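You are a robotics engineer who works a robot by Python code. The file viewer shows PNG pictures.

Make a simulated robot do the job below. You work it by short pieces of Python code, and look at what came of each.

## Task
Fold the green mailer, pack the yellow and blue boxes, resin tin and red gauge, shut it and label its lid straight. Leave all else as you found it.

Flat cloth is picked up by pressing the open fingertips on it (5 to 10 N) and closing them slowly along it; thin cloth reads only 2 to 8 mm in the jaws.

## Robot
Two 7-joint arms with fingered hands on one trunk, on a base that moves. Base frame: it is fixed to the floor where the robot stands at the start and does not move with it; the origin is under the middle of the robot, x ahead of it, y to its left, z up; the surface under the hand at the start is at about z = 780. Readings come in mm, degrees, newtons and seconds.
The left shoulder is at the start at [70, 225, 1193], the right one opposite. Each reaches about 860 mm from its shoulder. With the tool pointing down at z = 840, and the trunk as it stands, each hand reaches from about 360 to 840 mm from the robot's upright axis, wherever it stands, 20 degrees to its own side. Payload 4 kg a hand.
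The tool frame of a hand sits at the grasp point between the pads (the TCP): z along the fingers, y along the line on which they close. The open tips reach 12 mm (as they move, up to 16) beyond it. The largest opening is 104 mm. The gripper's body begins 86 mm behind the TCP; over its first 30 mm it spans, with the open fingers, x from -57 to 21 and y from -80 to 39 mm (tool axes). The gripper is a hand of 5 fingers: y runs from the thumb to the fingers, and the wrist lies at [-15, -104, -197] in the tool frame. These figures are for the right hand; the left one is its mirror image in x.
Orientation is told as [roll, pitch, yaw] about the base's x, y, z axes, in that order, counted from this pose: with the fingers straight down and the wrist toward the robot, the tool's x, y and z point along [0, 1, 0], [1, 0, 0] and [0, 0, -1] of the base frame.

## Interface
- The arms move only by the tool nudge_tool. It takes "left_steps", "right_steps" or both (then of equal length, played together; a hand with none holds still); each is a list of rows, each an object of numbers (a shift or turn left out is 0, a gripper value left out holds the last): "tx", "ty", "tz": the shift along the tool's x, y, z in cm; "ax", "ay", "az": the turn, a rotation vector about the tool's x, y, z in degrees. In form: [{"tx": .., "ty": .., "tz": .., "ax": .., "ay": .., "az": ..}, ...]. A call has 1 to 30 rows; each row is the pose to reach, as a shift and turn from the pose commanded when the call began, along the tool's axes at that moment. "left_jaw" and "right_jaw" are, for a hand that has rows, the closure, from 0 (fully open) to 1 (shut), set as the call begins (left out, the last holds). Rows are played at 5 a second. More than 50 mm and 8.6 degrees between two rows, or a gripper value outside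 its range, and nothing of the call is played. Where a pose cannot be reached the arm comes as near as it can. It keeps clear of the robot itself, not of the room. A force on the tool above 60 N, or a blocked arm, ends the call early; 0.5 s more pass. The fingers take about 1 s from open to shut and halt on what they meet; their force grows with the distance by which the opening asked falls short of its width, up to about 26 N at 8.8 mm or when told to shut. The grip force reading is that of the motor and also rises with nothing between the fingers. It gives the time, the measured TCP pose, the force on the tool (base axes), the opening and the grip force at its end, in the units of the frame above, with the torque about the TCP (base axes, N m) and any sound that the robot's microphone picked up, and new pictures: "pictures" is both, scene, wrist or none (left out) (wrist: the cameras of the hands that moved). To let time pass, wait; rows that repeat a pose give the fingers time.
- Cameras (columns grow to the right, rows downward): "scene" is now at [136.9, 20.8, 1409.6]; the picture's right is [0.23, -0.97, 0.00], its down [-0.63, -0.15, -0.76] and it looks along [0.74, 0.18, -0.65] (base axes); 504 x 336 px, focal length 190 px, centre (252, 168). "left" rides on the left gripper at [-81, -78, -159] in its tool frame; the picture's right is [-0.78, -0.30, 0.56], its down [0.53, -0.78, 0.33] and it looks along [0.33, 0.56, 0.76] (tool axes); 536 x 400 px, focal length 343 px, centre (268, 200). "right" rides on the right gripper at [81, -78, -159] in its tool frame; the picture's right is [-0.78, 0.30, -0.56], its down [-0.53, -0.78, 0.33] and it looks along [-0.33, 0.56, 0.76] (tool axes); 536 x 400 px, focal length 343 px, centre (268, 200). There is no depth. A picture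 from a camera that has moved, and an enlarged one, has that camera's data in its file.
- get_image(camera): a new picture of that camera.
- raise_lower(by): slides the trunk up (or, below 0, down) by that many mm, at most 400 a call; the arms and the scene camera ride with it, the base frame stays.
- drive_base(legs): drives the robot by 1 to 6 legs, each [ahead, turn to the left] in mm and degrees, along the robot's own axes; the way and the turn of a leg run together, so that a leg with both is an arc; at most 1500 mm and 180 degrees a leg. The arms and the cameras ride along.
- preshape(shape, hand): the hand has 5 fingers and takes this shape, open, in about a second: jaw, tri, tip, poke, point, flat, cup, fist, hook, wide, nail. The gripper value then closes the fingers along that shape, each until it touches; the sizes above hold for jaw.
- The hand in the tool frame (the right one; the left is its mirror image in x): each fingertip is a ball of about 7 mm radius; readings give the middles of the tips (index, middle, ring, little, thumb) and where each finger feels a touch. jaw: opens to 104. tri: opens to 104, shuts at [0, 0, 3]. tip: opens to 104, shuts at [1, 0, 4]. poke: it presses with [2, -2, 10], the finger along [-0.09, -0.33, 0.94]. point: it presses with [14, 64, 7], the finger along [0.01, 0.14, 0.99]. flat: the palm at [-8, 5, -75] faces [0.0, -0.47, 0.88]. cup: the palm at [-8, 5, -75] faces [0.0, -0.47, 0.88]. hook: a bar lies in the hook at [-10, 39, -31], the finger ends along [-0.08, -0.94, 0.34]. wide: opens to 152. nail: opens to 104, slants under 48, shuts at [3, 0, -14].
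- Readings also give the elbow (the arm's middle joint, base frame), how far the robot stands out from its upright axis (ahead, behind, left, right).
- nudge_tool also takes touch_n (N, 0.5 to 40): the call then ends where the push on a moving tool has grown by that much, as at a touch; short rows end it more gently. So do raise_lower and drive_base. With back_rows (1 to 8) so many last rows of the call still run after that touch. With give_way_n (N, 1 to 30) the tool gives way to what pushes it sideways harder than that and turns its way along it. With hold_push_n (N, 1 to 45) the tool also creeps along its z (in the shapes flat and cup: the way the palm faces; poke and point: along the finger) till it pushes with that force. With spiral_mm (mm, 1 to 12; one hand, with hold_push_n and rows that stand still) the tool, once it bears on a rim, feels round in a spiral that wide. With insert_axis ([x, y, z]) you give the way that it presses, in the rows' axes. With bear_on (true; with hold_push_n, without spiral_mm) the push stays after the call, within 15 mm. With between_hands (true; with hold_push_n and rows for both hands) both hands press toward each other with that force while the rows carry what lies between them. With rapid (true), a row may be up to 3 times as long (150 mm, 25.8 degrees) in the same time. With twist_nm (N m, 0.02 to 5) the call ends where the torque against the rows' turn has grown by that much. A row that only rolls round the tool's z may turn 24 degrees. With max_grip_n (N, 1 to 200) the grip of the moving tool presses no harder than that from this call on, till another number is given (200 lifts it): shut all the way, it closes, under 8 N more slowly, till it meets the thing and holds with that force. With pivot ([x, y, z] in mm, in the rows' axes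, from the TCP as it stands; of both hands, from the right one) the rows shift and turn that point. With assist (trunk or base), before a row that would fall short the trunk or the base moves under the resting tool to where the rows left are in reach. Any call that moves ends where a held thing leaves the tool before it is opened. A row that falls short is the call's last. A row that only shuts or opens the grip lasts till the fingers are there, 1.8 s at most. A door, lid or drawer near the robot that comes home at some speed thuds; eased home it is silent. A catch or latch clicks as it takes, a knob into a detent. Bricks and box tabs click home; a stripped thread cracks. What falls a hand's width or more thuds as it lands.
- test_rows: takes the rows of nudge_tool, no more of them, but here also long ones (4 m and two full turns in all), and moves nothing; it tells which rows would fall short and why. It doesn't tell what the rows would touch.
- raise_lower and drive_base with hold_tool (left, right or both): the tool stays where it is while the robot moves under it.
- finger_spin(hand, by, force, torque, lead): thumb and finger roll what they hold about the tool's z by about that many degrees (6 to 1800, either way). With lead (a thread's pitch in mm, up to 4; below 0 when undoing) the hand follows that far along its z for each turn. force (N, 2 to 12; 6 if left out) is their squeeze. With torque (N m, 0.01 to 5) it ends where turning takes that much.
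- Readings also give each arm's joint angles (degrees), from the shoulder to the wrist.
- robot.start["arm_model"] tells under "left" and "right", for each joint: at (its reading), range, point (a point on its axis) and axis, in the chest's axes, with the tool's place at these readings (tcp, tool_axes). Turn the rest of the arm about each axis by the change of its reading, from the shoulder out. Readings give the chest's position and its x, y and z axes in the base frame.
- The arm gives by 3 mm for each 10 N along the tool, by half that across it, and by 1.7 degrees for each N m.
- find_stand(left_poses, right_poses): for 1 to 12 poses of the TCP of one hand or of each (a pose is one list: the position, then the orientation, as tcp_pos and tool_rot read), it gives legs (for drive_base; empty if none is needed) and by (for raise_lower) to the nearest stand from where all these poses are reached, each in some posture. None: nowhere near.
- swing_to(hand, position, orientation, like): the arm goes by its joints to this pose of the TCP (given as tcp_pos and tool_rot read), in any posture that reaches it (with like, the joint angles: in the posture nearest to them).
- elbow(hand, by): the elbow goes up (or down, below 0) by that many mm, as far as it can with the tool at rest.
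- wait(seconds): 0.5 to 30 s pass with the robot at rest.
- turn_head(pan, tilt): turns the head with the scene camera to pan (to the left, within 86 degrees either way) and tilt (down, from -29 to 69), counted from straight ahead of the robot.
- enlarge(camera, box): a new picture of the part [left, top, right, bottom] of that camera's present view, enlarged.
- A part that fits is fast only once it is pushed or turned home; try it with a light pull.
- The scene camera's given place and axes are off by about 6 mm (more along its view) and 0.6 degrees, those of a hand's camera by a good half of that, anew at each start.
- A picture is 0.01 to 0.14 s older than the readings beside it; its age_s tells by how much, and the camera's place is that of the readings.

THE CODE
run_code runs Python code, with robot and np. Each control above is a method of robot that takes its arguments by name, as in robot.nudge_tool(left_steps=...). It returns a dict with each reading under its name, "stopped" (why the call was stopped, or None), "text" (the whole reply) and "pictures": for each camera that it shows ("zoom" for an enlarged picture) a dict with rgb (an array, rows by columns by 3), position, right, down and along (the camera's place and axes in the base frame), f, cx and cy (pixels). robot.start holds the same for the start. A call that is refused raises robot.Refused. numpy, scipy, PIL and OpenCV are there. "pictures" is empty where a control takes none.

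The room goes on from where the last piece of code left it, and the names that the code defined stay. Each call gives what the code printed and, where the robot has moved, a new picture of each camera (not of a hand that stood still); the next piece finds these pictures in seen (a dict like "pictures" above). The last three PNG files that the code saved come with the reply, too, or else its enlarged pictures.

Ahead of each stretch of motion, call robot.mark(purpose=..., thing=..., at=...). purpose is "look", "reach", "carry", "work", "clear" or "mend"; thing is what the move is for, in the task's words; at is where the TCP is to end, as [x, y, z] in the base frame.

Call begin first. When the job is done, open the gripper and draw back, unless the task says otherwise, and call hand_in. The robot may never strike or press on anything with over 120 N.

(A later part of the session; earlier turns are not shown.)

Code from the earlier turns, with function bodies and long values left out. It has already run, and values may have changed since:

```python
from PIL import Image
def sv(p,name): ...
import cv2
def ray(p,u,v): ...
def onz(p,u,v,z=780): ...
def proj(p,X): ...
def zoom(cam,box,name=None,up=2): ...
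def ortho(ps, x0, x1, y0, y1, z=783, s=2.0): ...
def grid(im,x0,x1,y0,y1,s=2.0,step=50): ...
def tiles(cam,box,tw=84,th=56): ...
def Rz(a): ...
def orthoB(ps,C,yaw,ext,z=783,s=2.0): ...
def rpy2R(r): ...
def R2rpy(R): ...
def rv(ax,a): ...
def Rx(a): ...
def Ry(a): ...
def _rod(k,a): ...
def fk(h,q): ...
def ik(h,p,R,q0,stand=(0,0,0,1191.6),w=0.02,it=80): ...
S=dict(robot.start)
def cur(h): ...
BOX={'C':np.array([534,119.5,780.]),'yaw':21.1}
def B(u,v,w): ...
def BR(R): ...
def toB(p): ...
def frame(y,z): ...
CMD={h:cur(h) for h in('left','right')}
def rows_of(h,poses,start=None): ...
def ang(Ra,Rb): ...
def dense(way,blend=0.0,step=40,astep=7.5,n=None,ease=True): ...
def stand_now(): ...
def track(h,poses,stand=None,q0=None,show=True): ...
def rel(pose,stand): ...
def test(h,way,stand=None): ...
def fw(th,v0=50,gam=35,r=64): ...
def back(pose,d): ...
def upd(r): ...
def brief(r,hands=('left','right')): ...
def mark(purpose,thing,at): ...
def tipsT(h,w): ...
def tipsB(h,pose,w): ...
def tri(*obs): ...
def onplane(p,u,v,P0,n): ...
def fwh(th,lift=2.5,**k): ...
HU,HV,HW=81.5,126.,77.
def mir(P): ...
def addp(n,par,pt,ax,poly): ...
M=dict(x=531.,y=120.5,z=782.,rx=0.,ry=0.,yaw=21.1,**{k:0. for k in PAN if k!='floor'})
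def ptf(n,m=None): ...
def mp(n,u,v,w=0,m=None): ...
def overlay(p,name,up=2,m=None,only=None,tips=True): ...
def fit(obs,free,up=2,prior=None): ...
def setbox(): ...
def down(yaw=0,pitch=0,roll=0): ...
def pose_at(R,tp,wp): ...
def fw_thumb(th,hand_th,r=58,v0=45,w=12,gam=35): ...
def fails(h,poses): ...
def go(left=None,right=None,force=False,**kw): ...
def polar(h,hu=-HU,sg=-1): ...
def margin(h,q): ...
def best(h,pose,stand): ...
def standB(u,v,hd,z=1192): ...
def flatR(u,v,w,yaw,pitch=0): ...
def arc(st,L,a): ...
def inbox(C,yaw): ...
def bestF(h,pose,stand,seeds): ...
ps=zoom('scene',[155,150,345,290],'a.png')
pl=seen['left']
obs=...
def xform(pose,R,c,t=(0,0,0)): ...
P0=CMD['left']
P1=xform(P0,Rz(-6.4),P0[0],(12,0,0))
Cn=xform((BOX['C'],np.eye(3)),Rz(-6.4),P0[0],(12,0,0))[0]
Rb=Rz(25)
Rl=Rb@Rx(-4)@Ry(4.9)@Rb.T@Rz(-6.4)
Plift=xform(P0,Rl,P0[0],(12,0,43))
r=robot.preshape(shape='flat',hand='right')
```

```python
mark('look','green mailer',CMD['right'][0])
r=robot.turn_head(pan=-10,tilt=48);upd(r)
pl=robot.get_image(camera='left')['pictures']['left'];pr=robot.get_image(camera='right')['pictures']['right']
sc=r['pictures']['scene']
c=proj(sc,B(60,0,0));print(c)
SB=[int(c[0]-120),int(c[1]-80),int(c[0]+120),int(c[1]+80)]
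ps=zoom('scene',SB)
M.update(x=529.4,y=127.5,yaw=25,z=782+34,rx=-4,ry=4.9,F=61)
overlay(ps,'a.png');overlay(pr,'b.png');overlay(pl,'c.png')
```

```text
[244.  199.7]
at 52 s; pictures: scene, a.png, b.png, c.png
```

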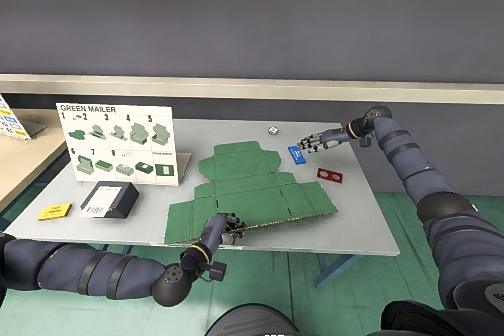

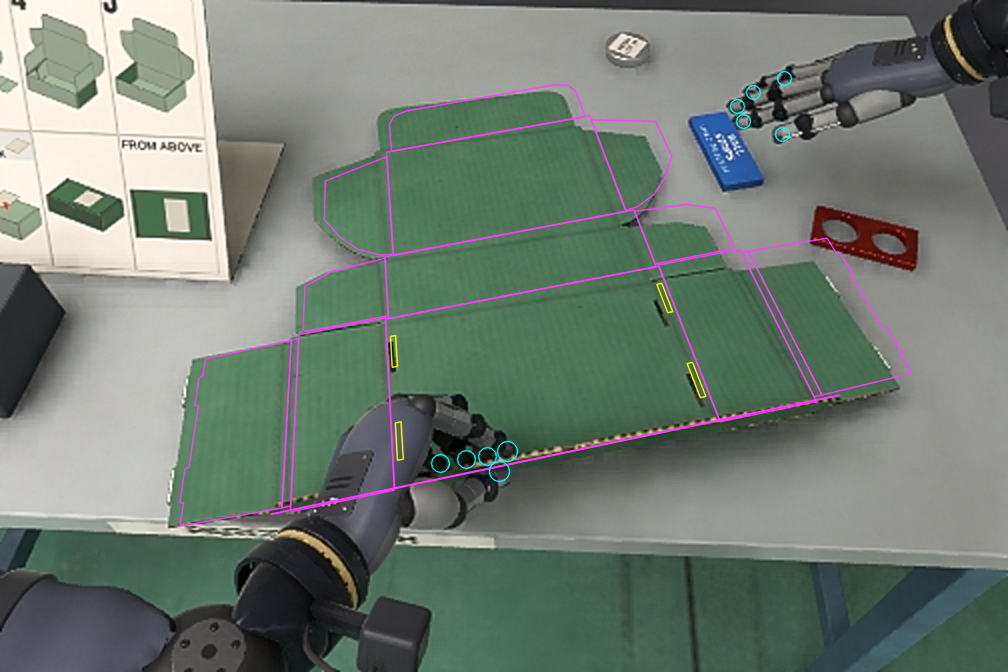

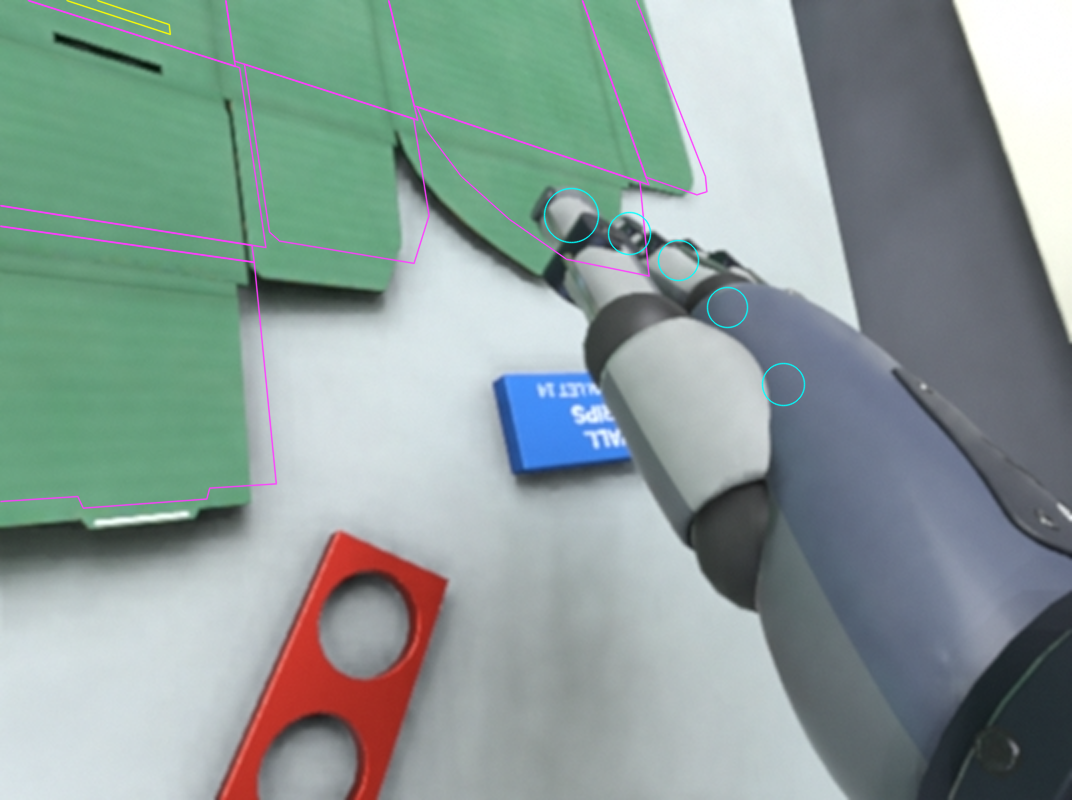

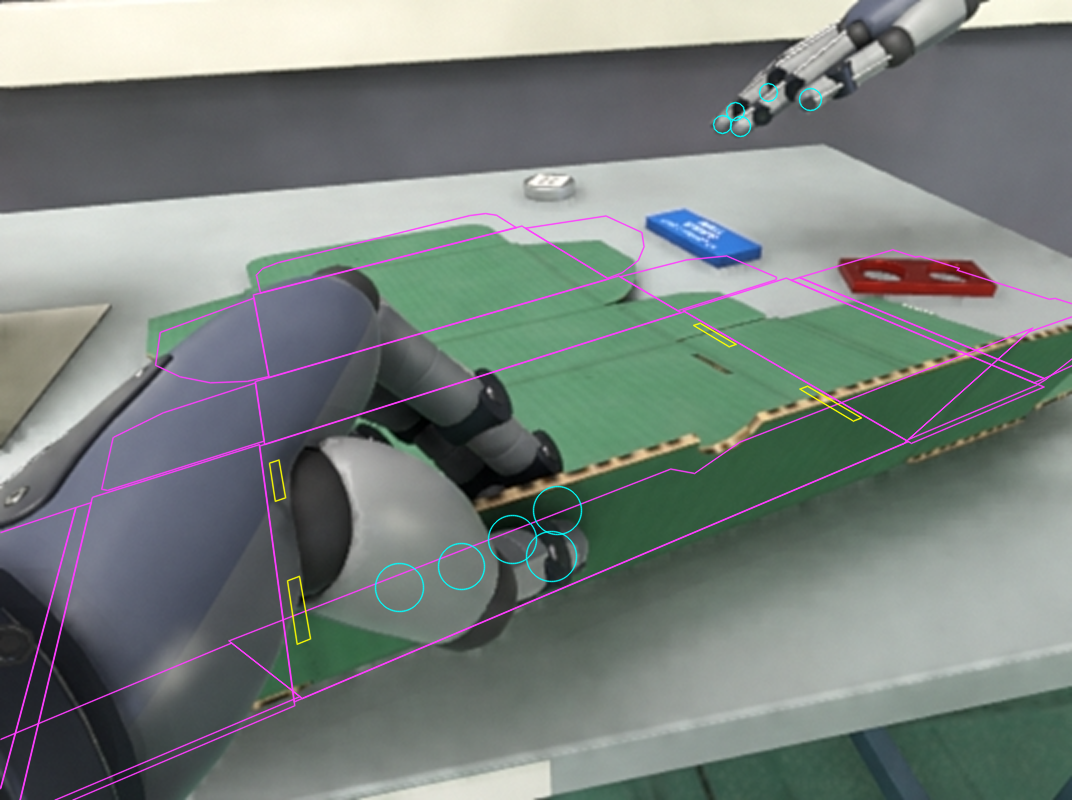

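```python
obs=[(ps,'iL',(76,285,1.4),191,360),(ps,'iL',(-76,285,1.4),168,526),(ps,'iR',(76,-285,1.4),814,262),(ps,'iR',(-76,-285,1.4),900,389),
(ps,'dL',(287.5,183,1.4),314,178),(ps,'dR',(287.5,-183,1.4),645,136),(ps,'floor',(43.5,-120,1.4),662,312),(ps,'floor',(43.5,120,1.4),391,353),(ps,'eKL',(140,200,1.4),297,289),(ps,'eKR',(140,-200,1.4),708,226),
(pr,'floor',(43.5,-120,1.4),108,54),(pr,'iR',(76,-285,1.4),249,503),(pr,'oR',(83,-203.5,1.4),247,284),(pr,'eKR',(140,-200,1.4),385,290),(pr,'lid',(160,-115.5,1.4),396,131),(pr,'lid',(318,-115.5,1.4),641,189),(pr,'iR',(43,-287,1.4),141,519),
(pl,'floor',(43.5,-120,1.4),712,363),(pl,'F',(-158.5,-11,0),761,412),(pl,'F',(-158.5,11,0),696,438),(pl,'dR',(287.5,-183,1.4),599,241),(pl,'eKR',(140,-200,1.4),729,294)]
fit(obs,['x','y','z','rx','ry','yaw','F','K','lid','oL','oR'],prior=dict(K=.5,lid=.5,oL=.5,oR=.5));setbox()
overlay(ps,'a.png');overlay(pr,'b.png');overlay(pl,'c.png')
for n,uv in(('iL',(76,285)),('iR',(-76,-285)),('iR',(76,-285)),('tuck',(388,90)),('tuck',(388,-90)),('eKR',(140,-200)),('dR',(227,-183)),('dR',(197,-167)),('floor',(-81,50))):print(n,toB(mp(n,*uv)))
print(toB(CMD['left'][0]))
```

```text
{'x': 526.4, 'y': 125.3, 'z': 811.5, 'rx': 1.6, 'ry': 7.9, 'yaw': 26.7, 'F': 64.6, 'K': 1.8, 'lid': 4.2, 'oL': -0.7, 'oR': -1.1} res mm [3.6 1.6 0.7 1.1 1.3 2.7 0.9 2.1 2.  1.4 1.9 1.4 0.6 0.5 2.  7.  1.8 0.7 1.2 0.6 1.6 7.8]
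iL [ 76.1 284.9  26.1]
iR [ -76.8 -284.8   30.6]
iR [  73.8 -284.8    9.6]
tuck [387.   89.2   6.4]
tuck [386.3 -90.7   1.5]
eKR [ 138.1 -200.     8. ]
dR [ 225.1 -183.2    4.3]
dR [ 195.1 -167.1    5.7]
floor [-80.   50.   43.4]
[-93.8  52.2  90.9]
at 52 s; pictures: a.png, b.png, c.png
```

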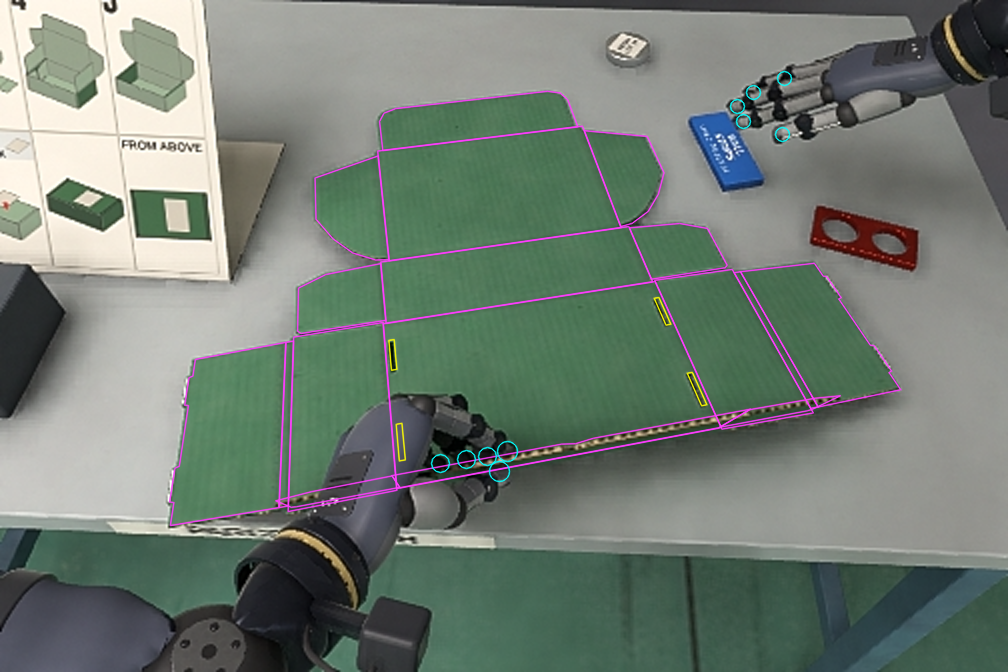

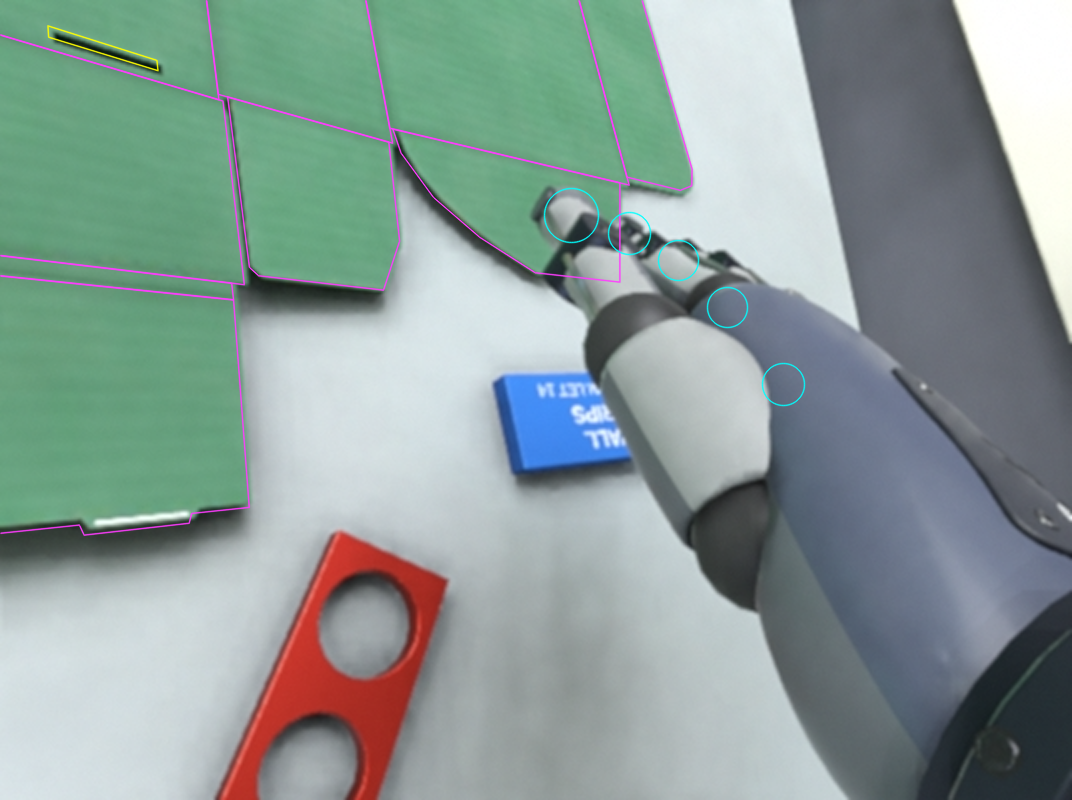

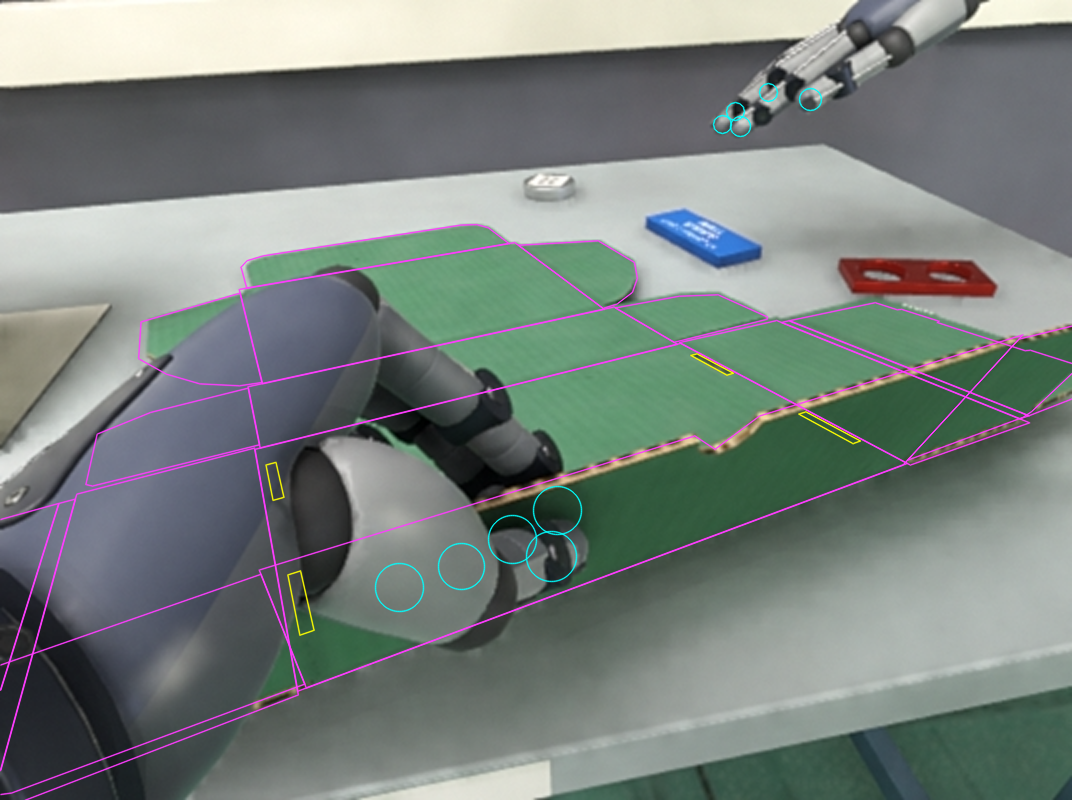

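```python
Rb=Rz(BOX['yaw']);hinge=mp('floor',-HU,52)
P0=CMD['left']
P2=xform(P0,Rb@Rx(-6)@Ry(-20)@Rb.T,hinge,(0,0,28))
IDX=np.array([11,91,-19.4])
def fl(u,v,w,yaw,pitch=6,roll=0,tp=IDX):
    R=Rz(BOX['yaw'])@Ry(-roll)@Rz(-BOX['yaw'])@down(yaw,pitch)
    return pose_at(R,tp,B(u,v,w))
ins=fl(212,-138,15,57)
ydir=Rz(BOX['yaw'])@np.array([np.cos(np.radians(57)),np.sin(np.radians(57)),0])
pre=(ins[0]-ydir*62+[0,0,6],ins[1])
def tipsNow(h,pose): return np.array([toB(pose[0]+pose[1]@np.array(t)) for t in S[h+'_fingertips']])
print(tipsNow('right',pre));print(tipsNow('right',ins));print(tipsNow('right',CMD['right']))
pR=dense([CMD['right'],(pre[0]-ydir*15+[0,0,45],pre[1]),pre],blend=0.7,step=30)
pL=dense([P0,P2],n=len(pR))
print(fails('left',pL),fails('right',pR+[ins]))
for X in ((803,-4),(900,48),(825,-42),(750,-94),(808,-98)): print(toB([*X,780]))
```

```text
[[ 179.2 -186.3   25.4]
 [ 205.3 -189.3   22.3]
 [ 217.9 -208.8   26.4]
 [ 222.2 -240.9   33.2]
 [ 132.9 -204.8   43.8]]
[[ 213.  -134.3   19.4]
 [ 239.1 -137.3   16.3]
 [ 251.7 -156.8   20.4]
 [ 256.  -188.9   27.2]
 [ 166.6 -152.8   37.8]]
[[ 174.  -230.8  114.6]
 [ 199.6 -235.8  110.1]
 [ 211.2 -255.7  115.2]
 [ 213.8 -287.4  124.6]
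 [ 128.  -244.3  137.5]]
None None
[ 188.9 -240.    -0.6]
[ 298.9 -237.2   -0.6]
[ 191.4 -283.8   -0.6]
[ 101.1 -296.5   -0.6]
[ 151.1 -326.2   -0.6]
at 52 s; pictures: scene
```

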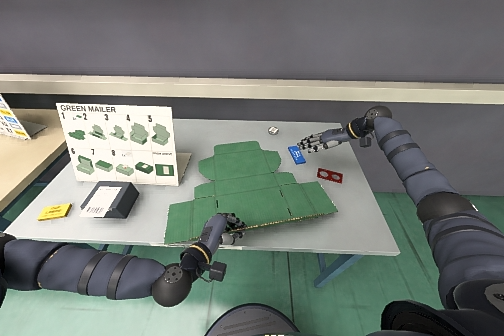

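```python
print(S['right_fingertips'])
zb=zoom('left',[315,90,395,150],'a.png');zs=zoom('scene',[278,138,320,166],'b.png');zr=zoom('right',[235,175,335,250],'c.png')
```

```text
[[12.2, 95.1, -23.4], [-11.3, 106.4, -19.1], [-32.5, 97.4, -24.2], [-53.6, 73.6, -33.5], [41.0, 56.5, -46.0]]
at 52 s; pictures: a.png, b.png, c.png
```

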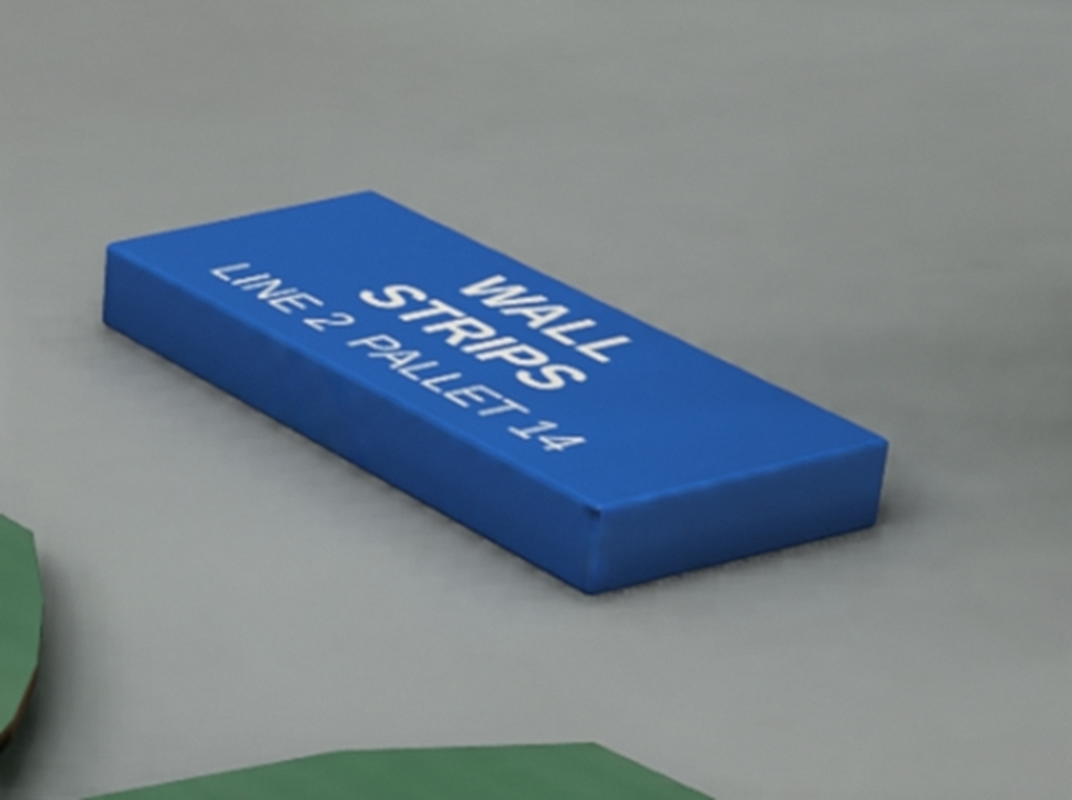

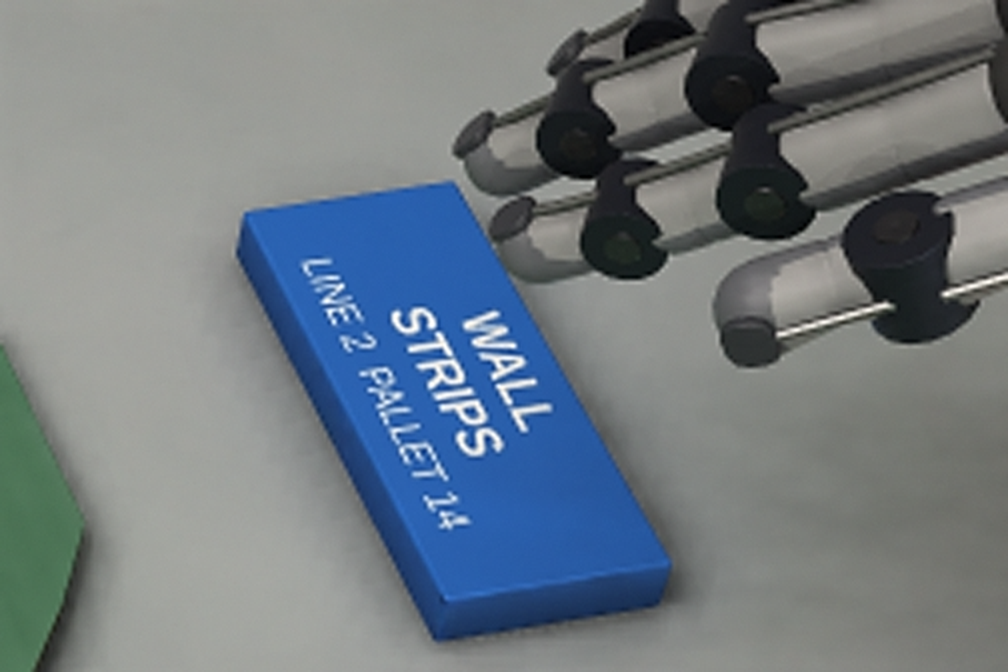

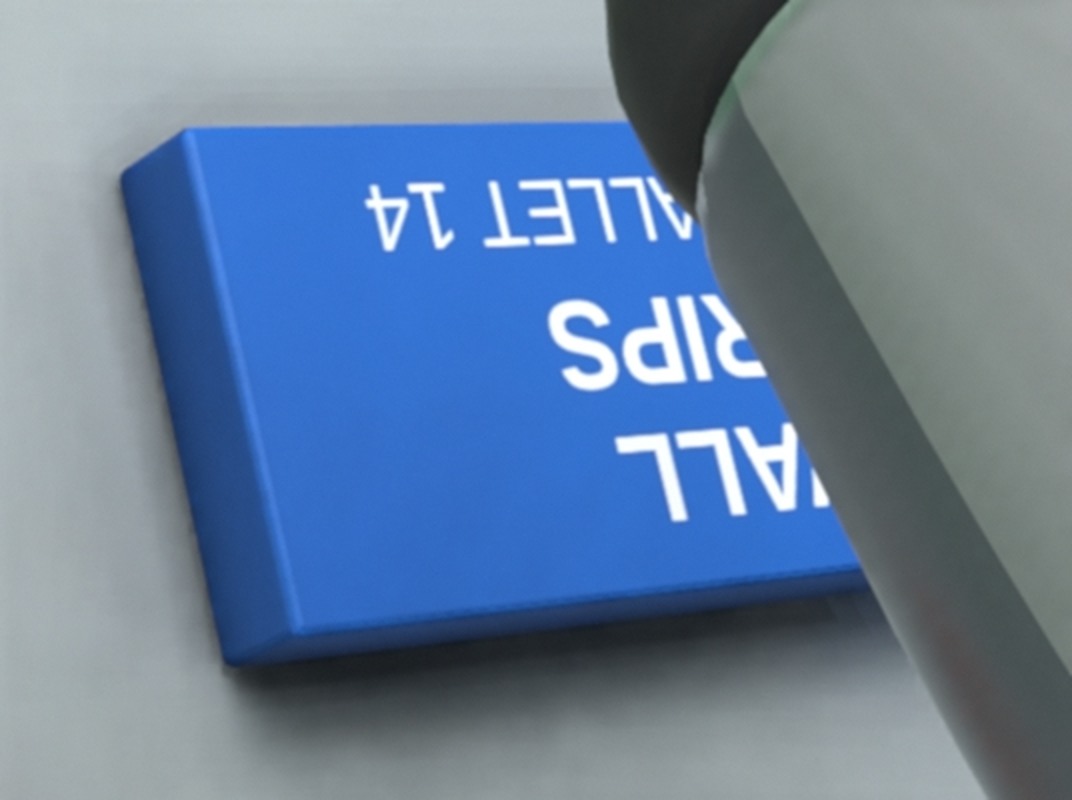

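```python
BL={}
for nm,o in {'nl_top':[(zb,596,511),(zs,443,603),(zr,190,129)],'nl_bot':[(zb,591,595),(zs,437,641),(zr,122,178)],'nr_top':[(zb,888,441),(zs,671,563),(zr,298,630)],'nr_bot':[(zb,876,524),(zs,661,603),(zr,228,667)],'fl_top':[(zb,108,247),(zs,245,213)],'fr_top':[(zb,372,190),(zs,453,182)]}.items():
    X,e=tri(*[(p,a/2,b/2) for p,a,b in o]);BL[nm]=X;print(nm,X,toB(X),e)
IDX=np.array(S['right_fingertips'][0])
def fl(u,v,w,yaw,pitch=6,roll=0,tp=None):
    R=Rz(BOX['yaw'])@Ry(-roll)@Rz(-BOX['yaw'])@down(yaw,pitch)
    return pose_at(R,IDX if tp is None else tp,B(u,v,w))
ins=fl(219,-145,17,58);pre=fl(208,-198,25,58)
print(tipsNow('right',pre));print(tipsNow('right',ins))
pR=dense([CMD['right'],fl(198,-212,65,58),pre],blend=0.7,step=25)
pL=dense([P0,P2],n=len(pR))
print(fails('left',pL),fails('right',pR+[ins]))
```

```text
nl_top [802.5  -2.8 790.7] [ 189.  -238.6   10.1] [np.float64(1.2), np.float64(1.6), np.float64(1.1)]
nl_bot [802.4  -3.4 780.2] [ 188.7 -239.2   -0.4] [np.float64(1.0), np.float64(1.5), np.float64(1.1)]
nr_top [821.5 -42.2 791.6] [ 188.3 -282.4   11. ] [np.float64(0.8), np.float64(1.4), np.float64(1.4)]
nr_bot [821.7 -42.5 780.8] [ 188.2 -282.8    0.2] [np.float64(0.7), np.float64(1.3), np.float64(1.4)]
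fl_top [896.6  46.6 792.6] [ 295.2 -236.8   12. ] [np.float64(1.4), np.float64(1.4)]
fr_top [915.3   7.8 793.5] [ 294.5 -280.    12.9] [np.float64(1.3), np.float64(1.3)]
[[ 208.  -198.    25. ]
 [ 234.1 -200.5   21.9]
 [ 247.1 -219.8   26. ]
 [ 251.9 -251.9   32.8]
 [ 162.  -217.3   43.4]]
[[ 219.  -145.    17. ]
 [ 245.1 -147.5   13.9]
 [ 258.1 -166.8   18. ]
 [ 262.9 -198.9   24.8]
 [ 173.  -164.3   35.4]]
None None
at 52 s; pictures: scene
```

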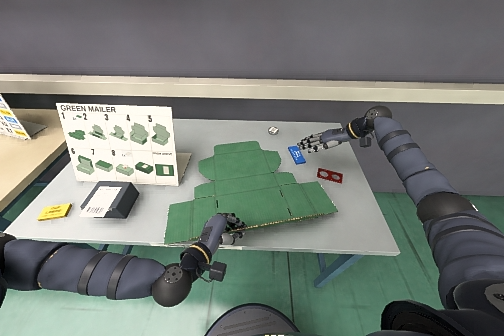

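```python
mark('reach','green mailer, back wall',ins[0])
r=go(left=pL,right=pR)
ps=zoom('scene',SB,'a.png');pl=seen['left']
pl=robot.get_image(camera='left')['pictures']['left'];pr=robot.get_image(camera='right')['pictures']['right']
Image.fromarray(cv2.resize(pr['rgb'],None,fx=2,fy=2,interpolation=cv2.INTER_CUBIC)).save('b.png')
Image.fromarray(cv2.resize(pl['rgb'],None,fx=2,fy=2,interpolation=cv2.INTER_CUBIC)).save('c.png')
```

```text
t 54.0 stopped: None
   left_force: [0.6, 0.1, -0.5]
   left_wrist_torque: [0.01, 0.02, 0.05]
   left_grip_width: 0.4
   left_grasp_force: 18.2
   left_fingertips: [[-5.9, 4.2, 4.6], [9.8, 2.5, 1.9], [26.1, 2.7, 0.3], [43.1, 0.7, -13.7], [-1.1, -9.3, 1.6]]
   left_touch: [[-6.8, -0.3, 3.9], [10.4, -1.8, 0.7], [26.7, -3.8, -0.8], -, [0.3, -4.4, 3.2]]
   left_joint angles: [52.4, 38.1, -119.8, 129.4, 119.1, 71.9, -43.1]
   right_force: [0.2, -0.3, 0.0]
   right_wrist_torque: [0.0, -0.01, 0.02]
   right_grip_width: 95.9
   right_grasp_force: 0.0
   right_fingertips: [[11.9, 96.2, -23.4], [-11.3, 106.4, -19.1], [-32.5, 97.4, -24.2], [-53.6, 73.6, -33.5], [41.0, 56.5, -46.0]]
   right_joint angles: [50.0, 30.6, -24.6, 32.9, 82.1, -72.0, -84.2]
   left joints allow a turn about the tool's z of: [240.0, -50.0]
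   right joints allow a turn about the tool's z of: [180.0, -10.0]
   left tcpB [-110.4   56.8  112.7] cmd err [-1.2  0.5  1.4] 0.2
   right tcpB [ 168.  -283.5   -8.3] cmd err [-1.6 -0.9 -0.1] 0.2
at 54 s; pictures: scene, right, left, a.png, b.png, c.png
```

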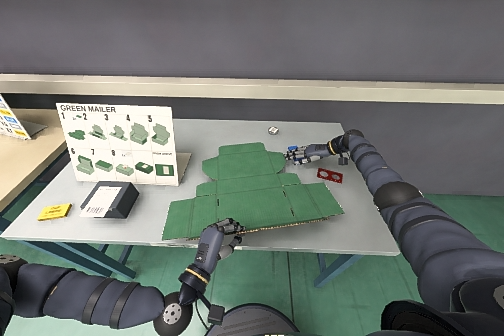

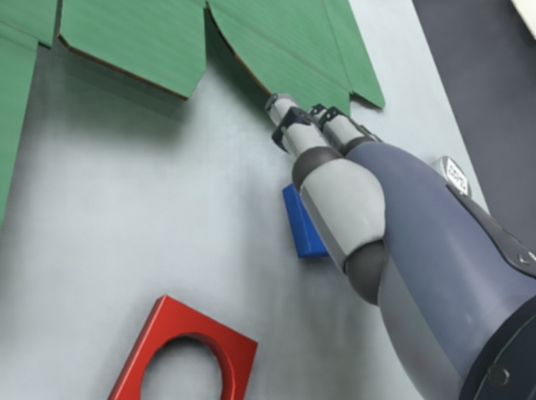

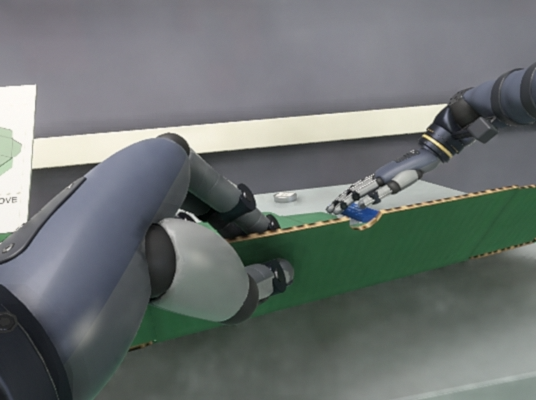

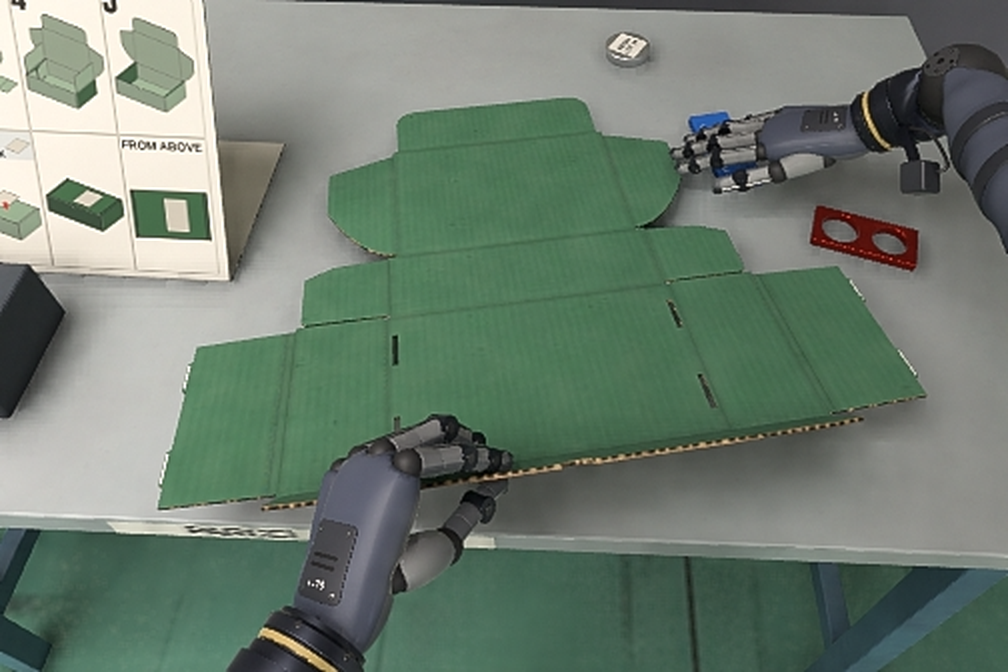

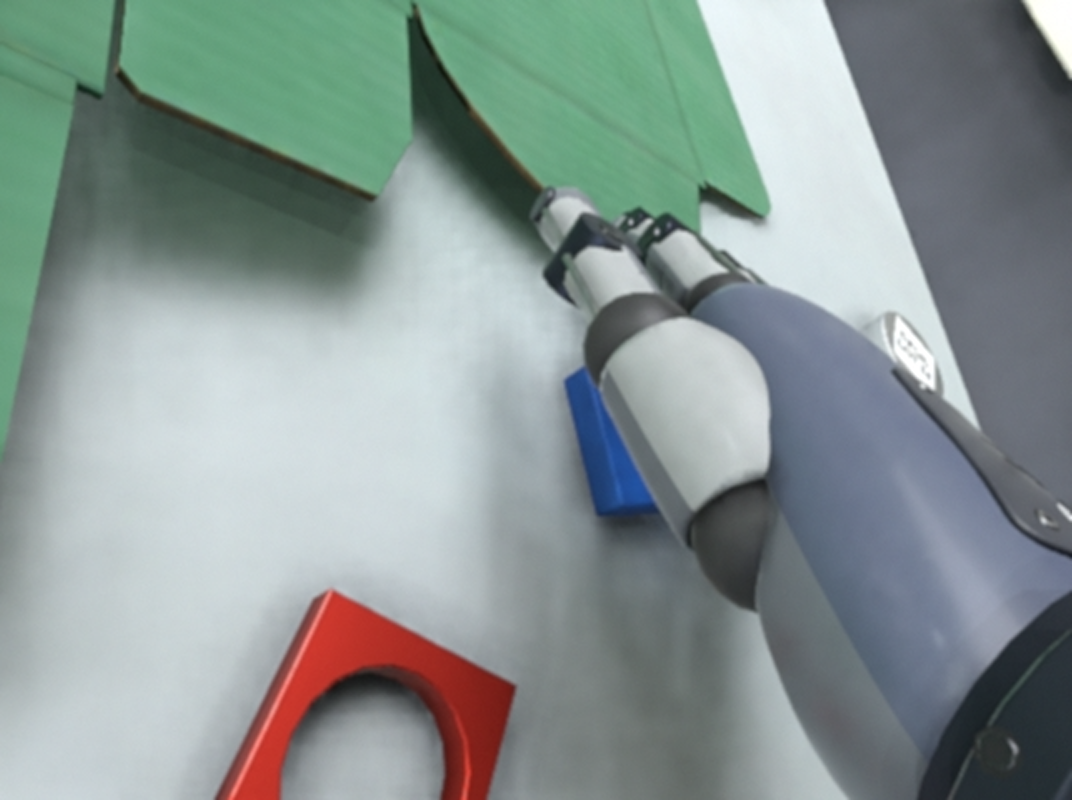

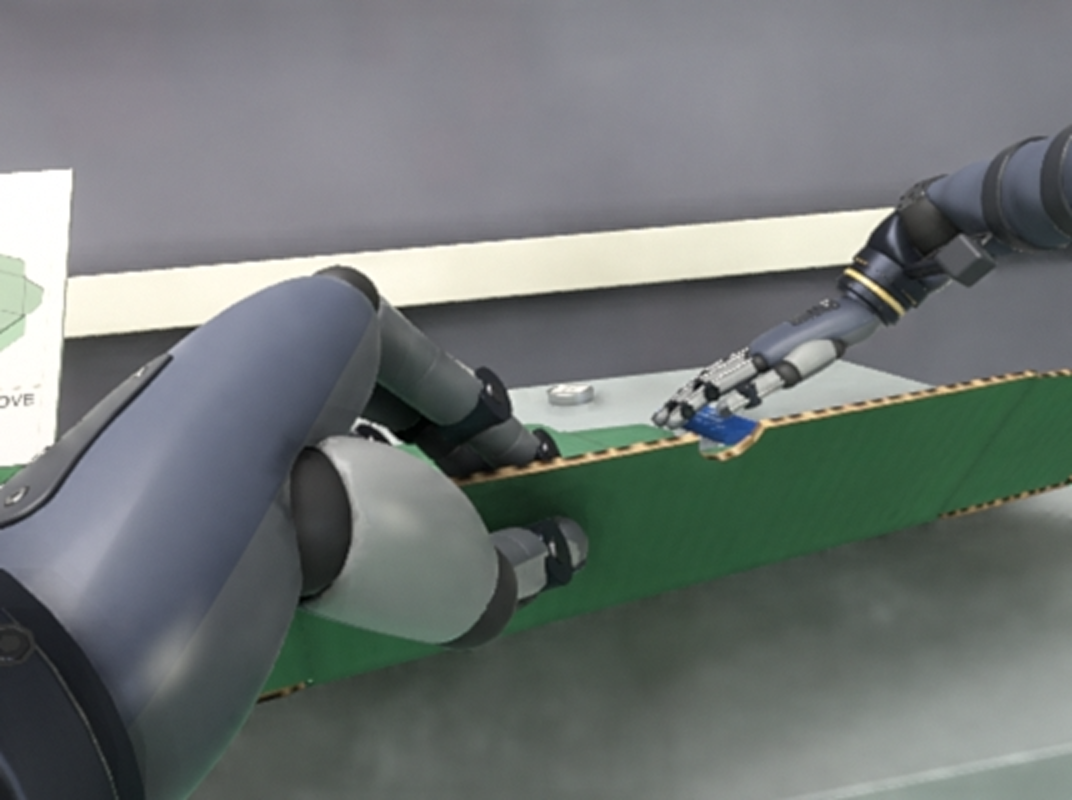

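```python
obs=[(ps,'iL',(76,285,1.4),197,348),(ps,'iL',(-76,285,1.4),160,507),(ps,'iR',(76,-285,1.4),839,267),(ps,'iR',(-76,-285,1.4),927,396),
(ps,'dL',(287.5,183,1.4),329,175),(ps,'dR',(287.5,-183,1.4),665,142),(ps,'floor',(43.5,-120,1.4),675,313),(ps,'floor',(-43.5,-120,1.4),708,390),(ps,'floor',(43.5,120,1.4),395,350),(ps,'eKL',(140,200,1.4),305,281),(ps,'eKR',(140,-200,1.4),728,232),(ps,'lid',(318,-115.5,1.4),597,132),
(pr,'oR',(83,-203.5,1.4),102,92),(pr,'eKR',(140,-200,1.4),376,194),(pr,'eKR',(152.5,-175,1.4),413,135),(pr,'lid',(160,-115.5,1.4),414,3),(pr,'lid',(318,-115.5,1.4),702,184),(pr,'eKR',(88,-200,1.4),138,92),
(pl,'F',(-158.5,-11,0),760,423),(pl,'F',(-158.5,11,0),697,437),(ps,'F',(-158.5,-11,0),590,461),(ps,'F',(-158.5,11,0),561,467),(ps,'eFR',(-140,-200,0),863,419),(ps,'eFL',(-140,200,0),262,509)]
fit(obs,['x','y','z','rx','ry','yaw','F','K','lid','oL','oR','tuck'],prior=dict(K=.3,lid=.3,oL=.5,oR=.5,tuck=1))
overlay(ps,'a.png');overlay(pr,'b.png')
for n,uv in(('iL',(76,285)),('iR',(-76,-285)),('iR',(76,-285)),('tuck',(388,90)),('tuck',(388,-90)),('eKR',(140,-200)),('eKR',(152,-175)),('lid',(160,-115)),('dR',(175,-149)),('dR',(197,-167)),('dR',(227,-183)),('dR',(260,-183)),('floor',(-81,50)),('floor',(0,0))):print(n,uv,toB(mp(n,*uv)))
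print(tipsNow('right',cur('right')))
```

```text
{'x': 519.1, 'y': 119.7, 'z': 830.5, 'rx': 0.8, 'ry': 11.6, 'yaw': 24.0, 'F': 49.0, 'K': 2.9, 'lid': 3.0, 'oL': -0.9, 'oR': -0.4, 'tuck': 0.0} res mm [1.1 1.2 2.6 1.6 2.2 1.3 0.8 0.9 1.4 0.4 3.1 3.9 0.4 0.4 0.9 2.2 1.5 1.2 1.6 1.3 4.3 1.3 0.6 1.2]
iL (76, 285) [ 79.3 279.4  36. ]
iR (-76, -285) [ -98.1 -282.7   60.1]
iR (76, -285) [  50.7 -289.9   29.5]
tuck (388, 90) [379.4  69.4   0.4]
tuck (388, -90) [ 370.3 -110.4   -2. ]
eKR (140, -200) [ 118.4 -208.1   22. ]
eKR (152, -175) [ 131.5 -183.7   20.5]
lid (160, -115) [ 142.4 -124.2   20.2]
dR (175, -149) [ 155.6 -158.9   18.3]
dR (197, -167) [ 176.6 -177.9   15.8]
dR (227, -183) [ 205.6 -195.4   12.7]
dR (260, -183) [ 238.4 -197.     9.4]
floor (-81, 50) [-85.7  52.   66.8]
floor (0, 0) [-9.  -1.7 49.9]
[[ 207.5 -198.2   25. ]
 [ 232.8 -201.6   21.8]
 [ 245.7 -220.9   25.9]
 [ 250.5 -253.    32.6]
 [ 160.6 -218.2   43.4]]
at 54 s; pictures: a.png, b.png
```

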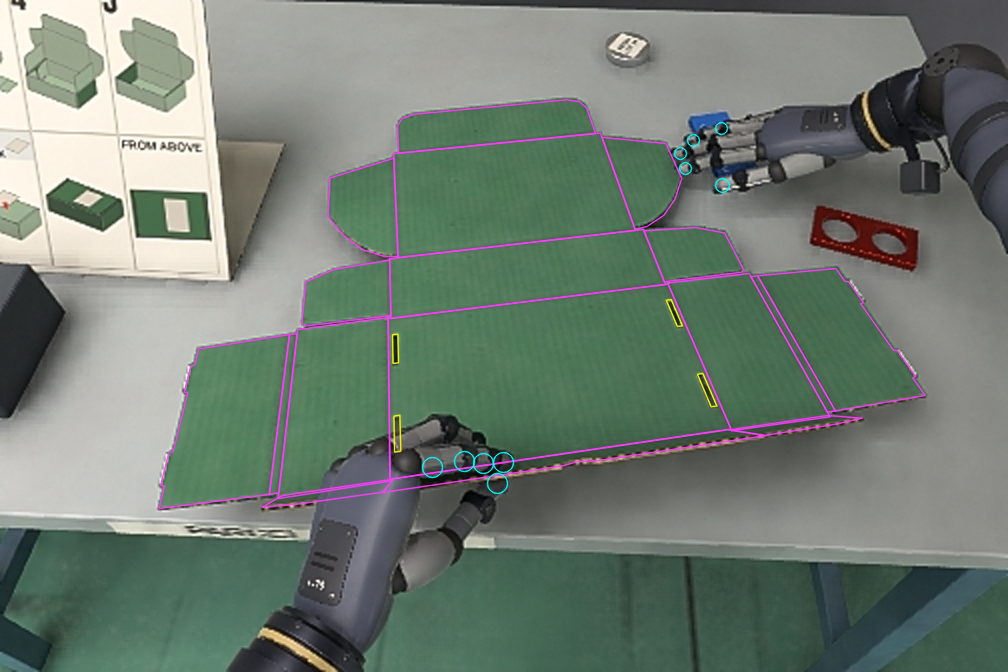

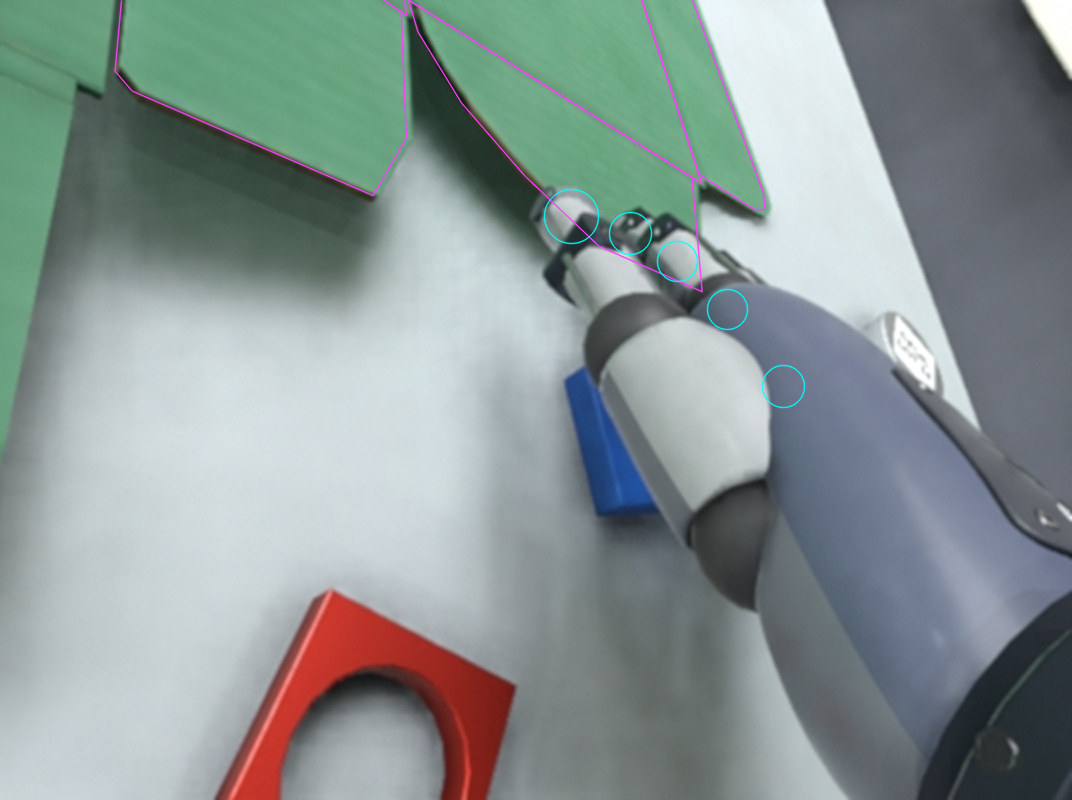

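```python
P2=CMD['left']
P3=xform(P2,Rb@Ry(4)@Rb.T,P2[0],Rb@np.array([10,6,45.]))
pL=[P2]+dense([P2,P3],n=4,ease=False)+[P3]*4
wayR=[fl(204,-208,25,58),fl(201,-209,22,58),fl(199,-209,18,58),fl(198,-208,16.5,58),fl(198,-204,16,58),fl(199,-193,16,58),fl(200,-178,16,58),fl(201,-164,15,58),fl(201,-156,14,58)]
print(tipsNow('right',wayR[3]))
mark('reach','green mailer, back wall',wayR[-1][0])
r=go(left=pL,right=wayR)
ps=zoom('scene',SB,'a.png')
pr=robot.get_image(camera='right')['pictures']['right']
Image.fromarray(cv2.resize(pr['rgb'],None,fx=2,fy=2,interpolation=cv2.INTER_CUBIC)).save('b.png')
```

```text
[[ 198.8 -207.2   16.6]
 [ 224.1 -210.5   13.4]
 [ 237.1 -229.8   17.5]
 [ 241.9 -261.9   24.3]
 [ 152.  -227.3   34.9]]
t 56.2 stopped: None
   left_force: [0.6, 0.4, -0.3]
   left_wrist_torque: [-0.02, 0.04, -0.05]
   left_grip_width: 0.4
   left_grasp_force: 17.9
   left_fingertips: [[-4.6, 5.6, 3.8], [11.1, 3.6, 3.5], [27.0, 1.2, -0.1], [43.1, 0.7, -13.7], [0.1, -7.9, 1.9]]
   left_touch: [[-5.1, 1.4, 4.4], [10.2, -1.3, 1.6], [26.6, -5.1, -1.1], -, [1.3, -3.1, 2.5]]
   left_joint angles: [58.8, 41.3, -116.9, 138.0, 130.8, 70.7, -46.5]
   right_force: [-0.1, 0.1, -0.6]
   right_wrist_torque: [0.03, 0.02, 0.04]
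   right_grip_width: 95.9
   right_grasp_force: 0.0
   right_fingertips: [[11.9, 96.2, -23.4], [-11.1, 106.1, -19.2], [-32.5, 97.4, -24.2], [-53.6, 73.6, -33.5], [41.0, 56.5, -46.0]]
   right_joint angles: [43.7, 30.2, -24.7, 45.0, 80.1, -69.0, -75.9]
   left joints allow a turn about the tool's z of: [190.0, -90.0]
   right joints allow a turn about the tool's z of: [180.0, -20.0]
   left tcpB [-100.5   62.8  157.5] cmd err [-1.3  0.5  1.2] 0.0
   right tcpB [ 162.6 -240.7  -19.1] cmd err [ 0.1 -0.1  0.1] 0.2
at 56 s; pictures: scene, right, left, a.png, b.png
```

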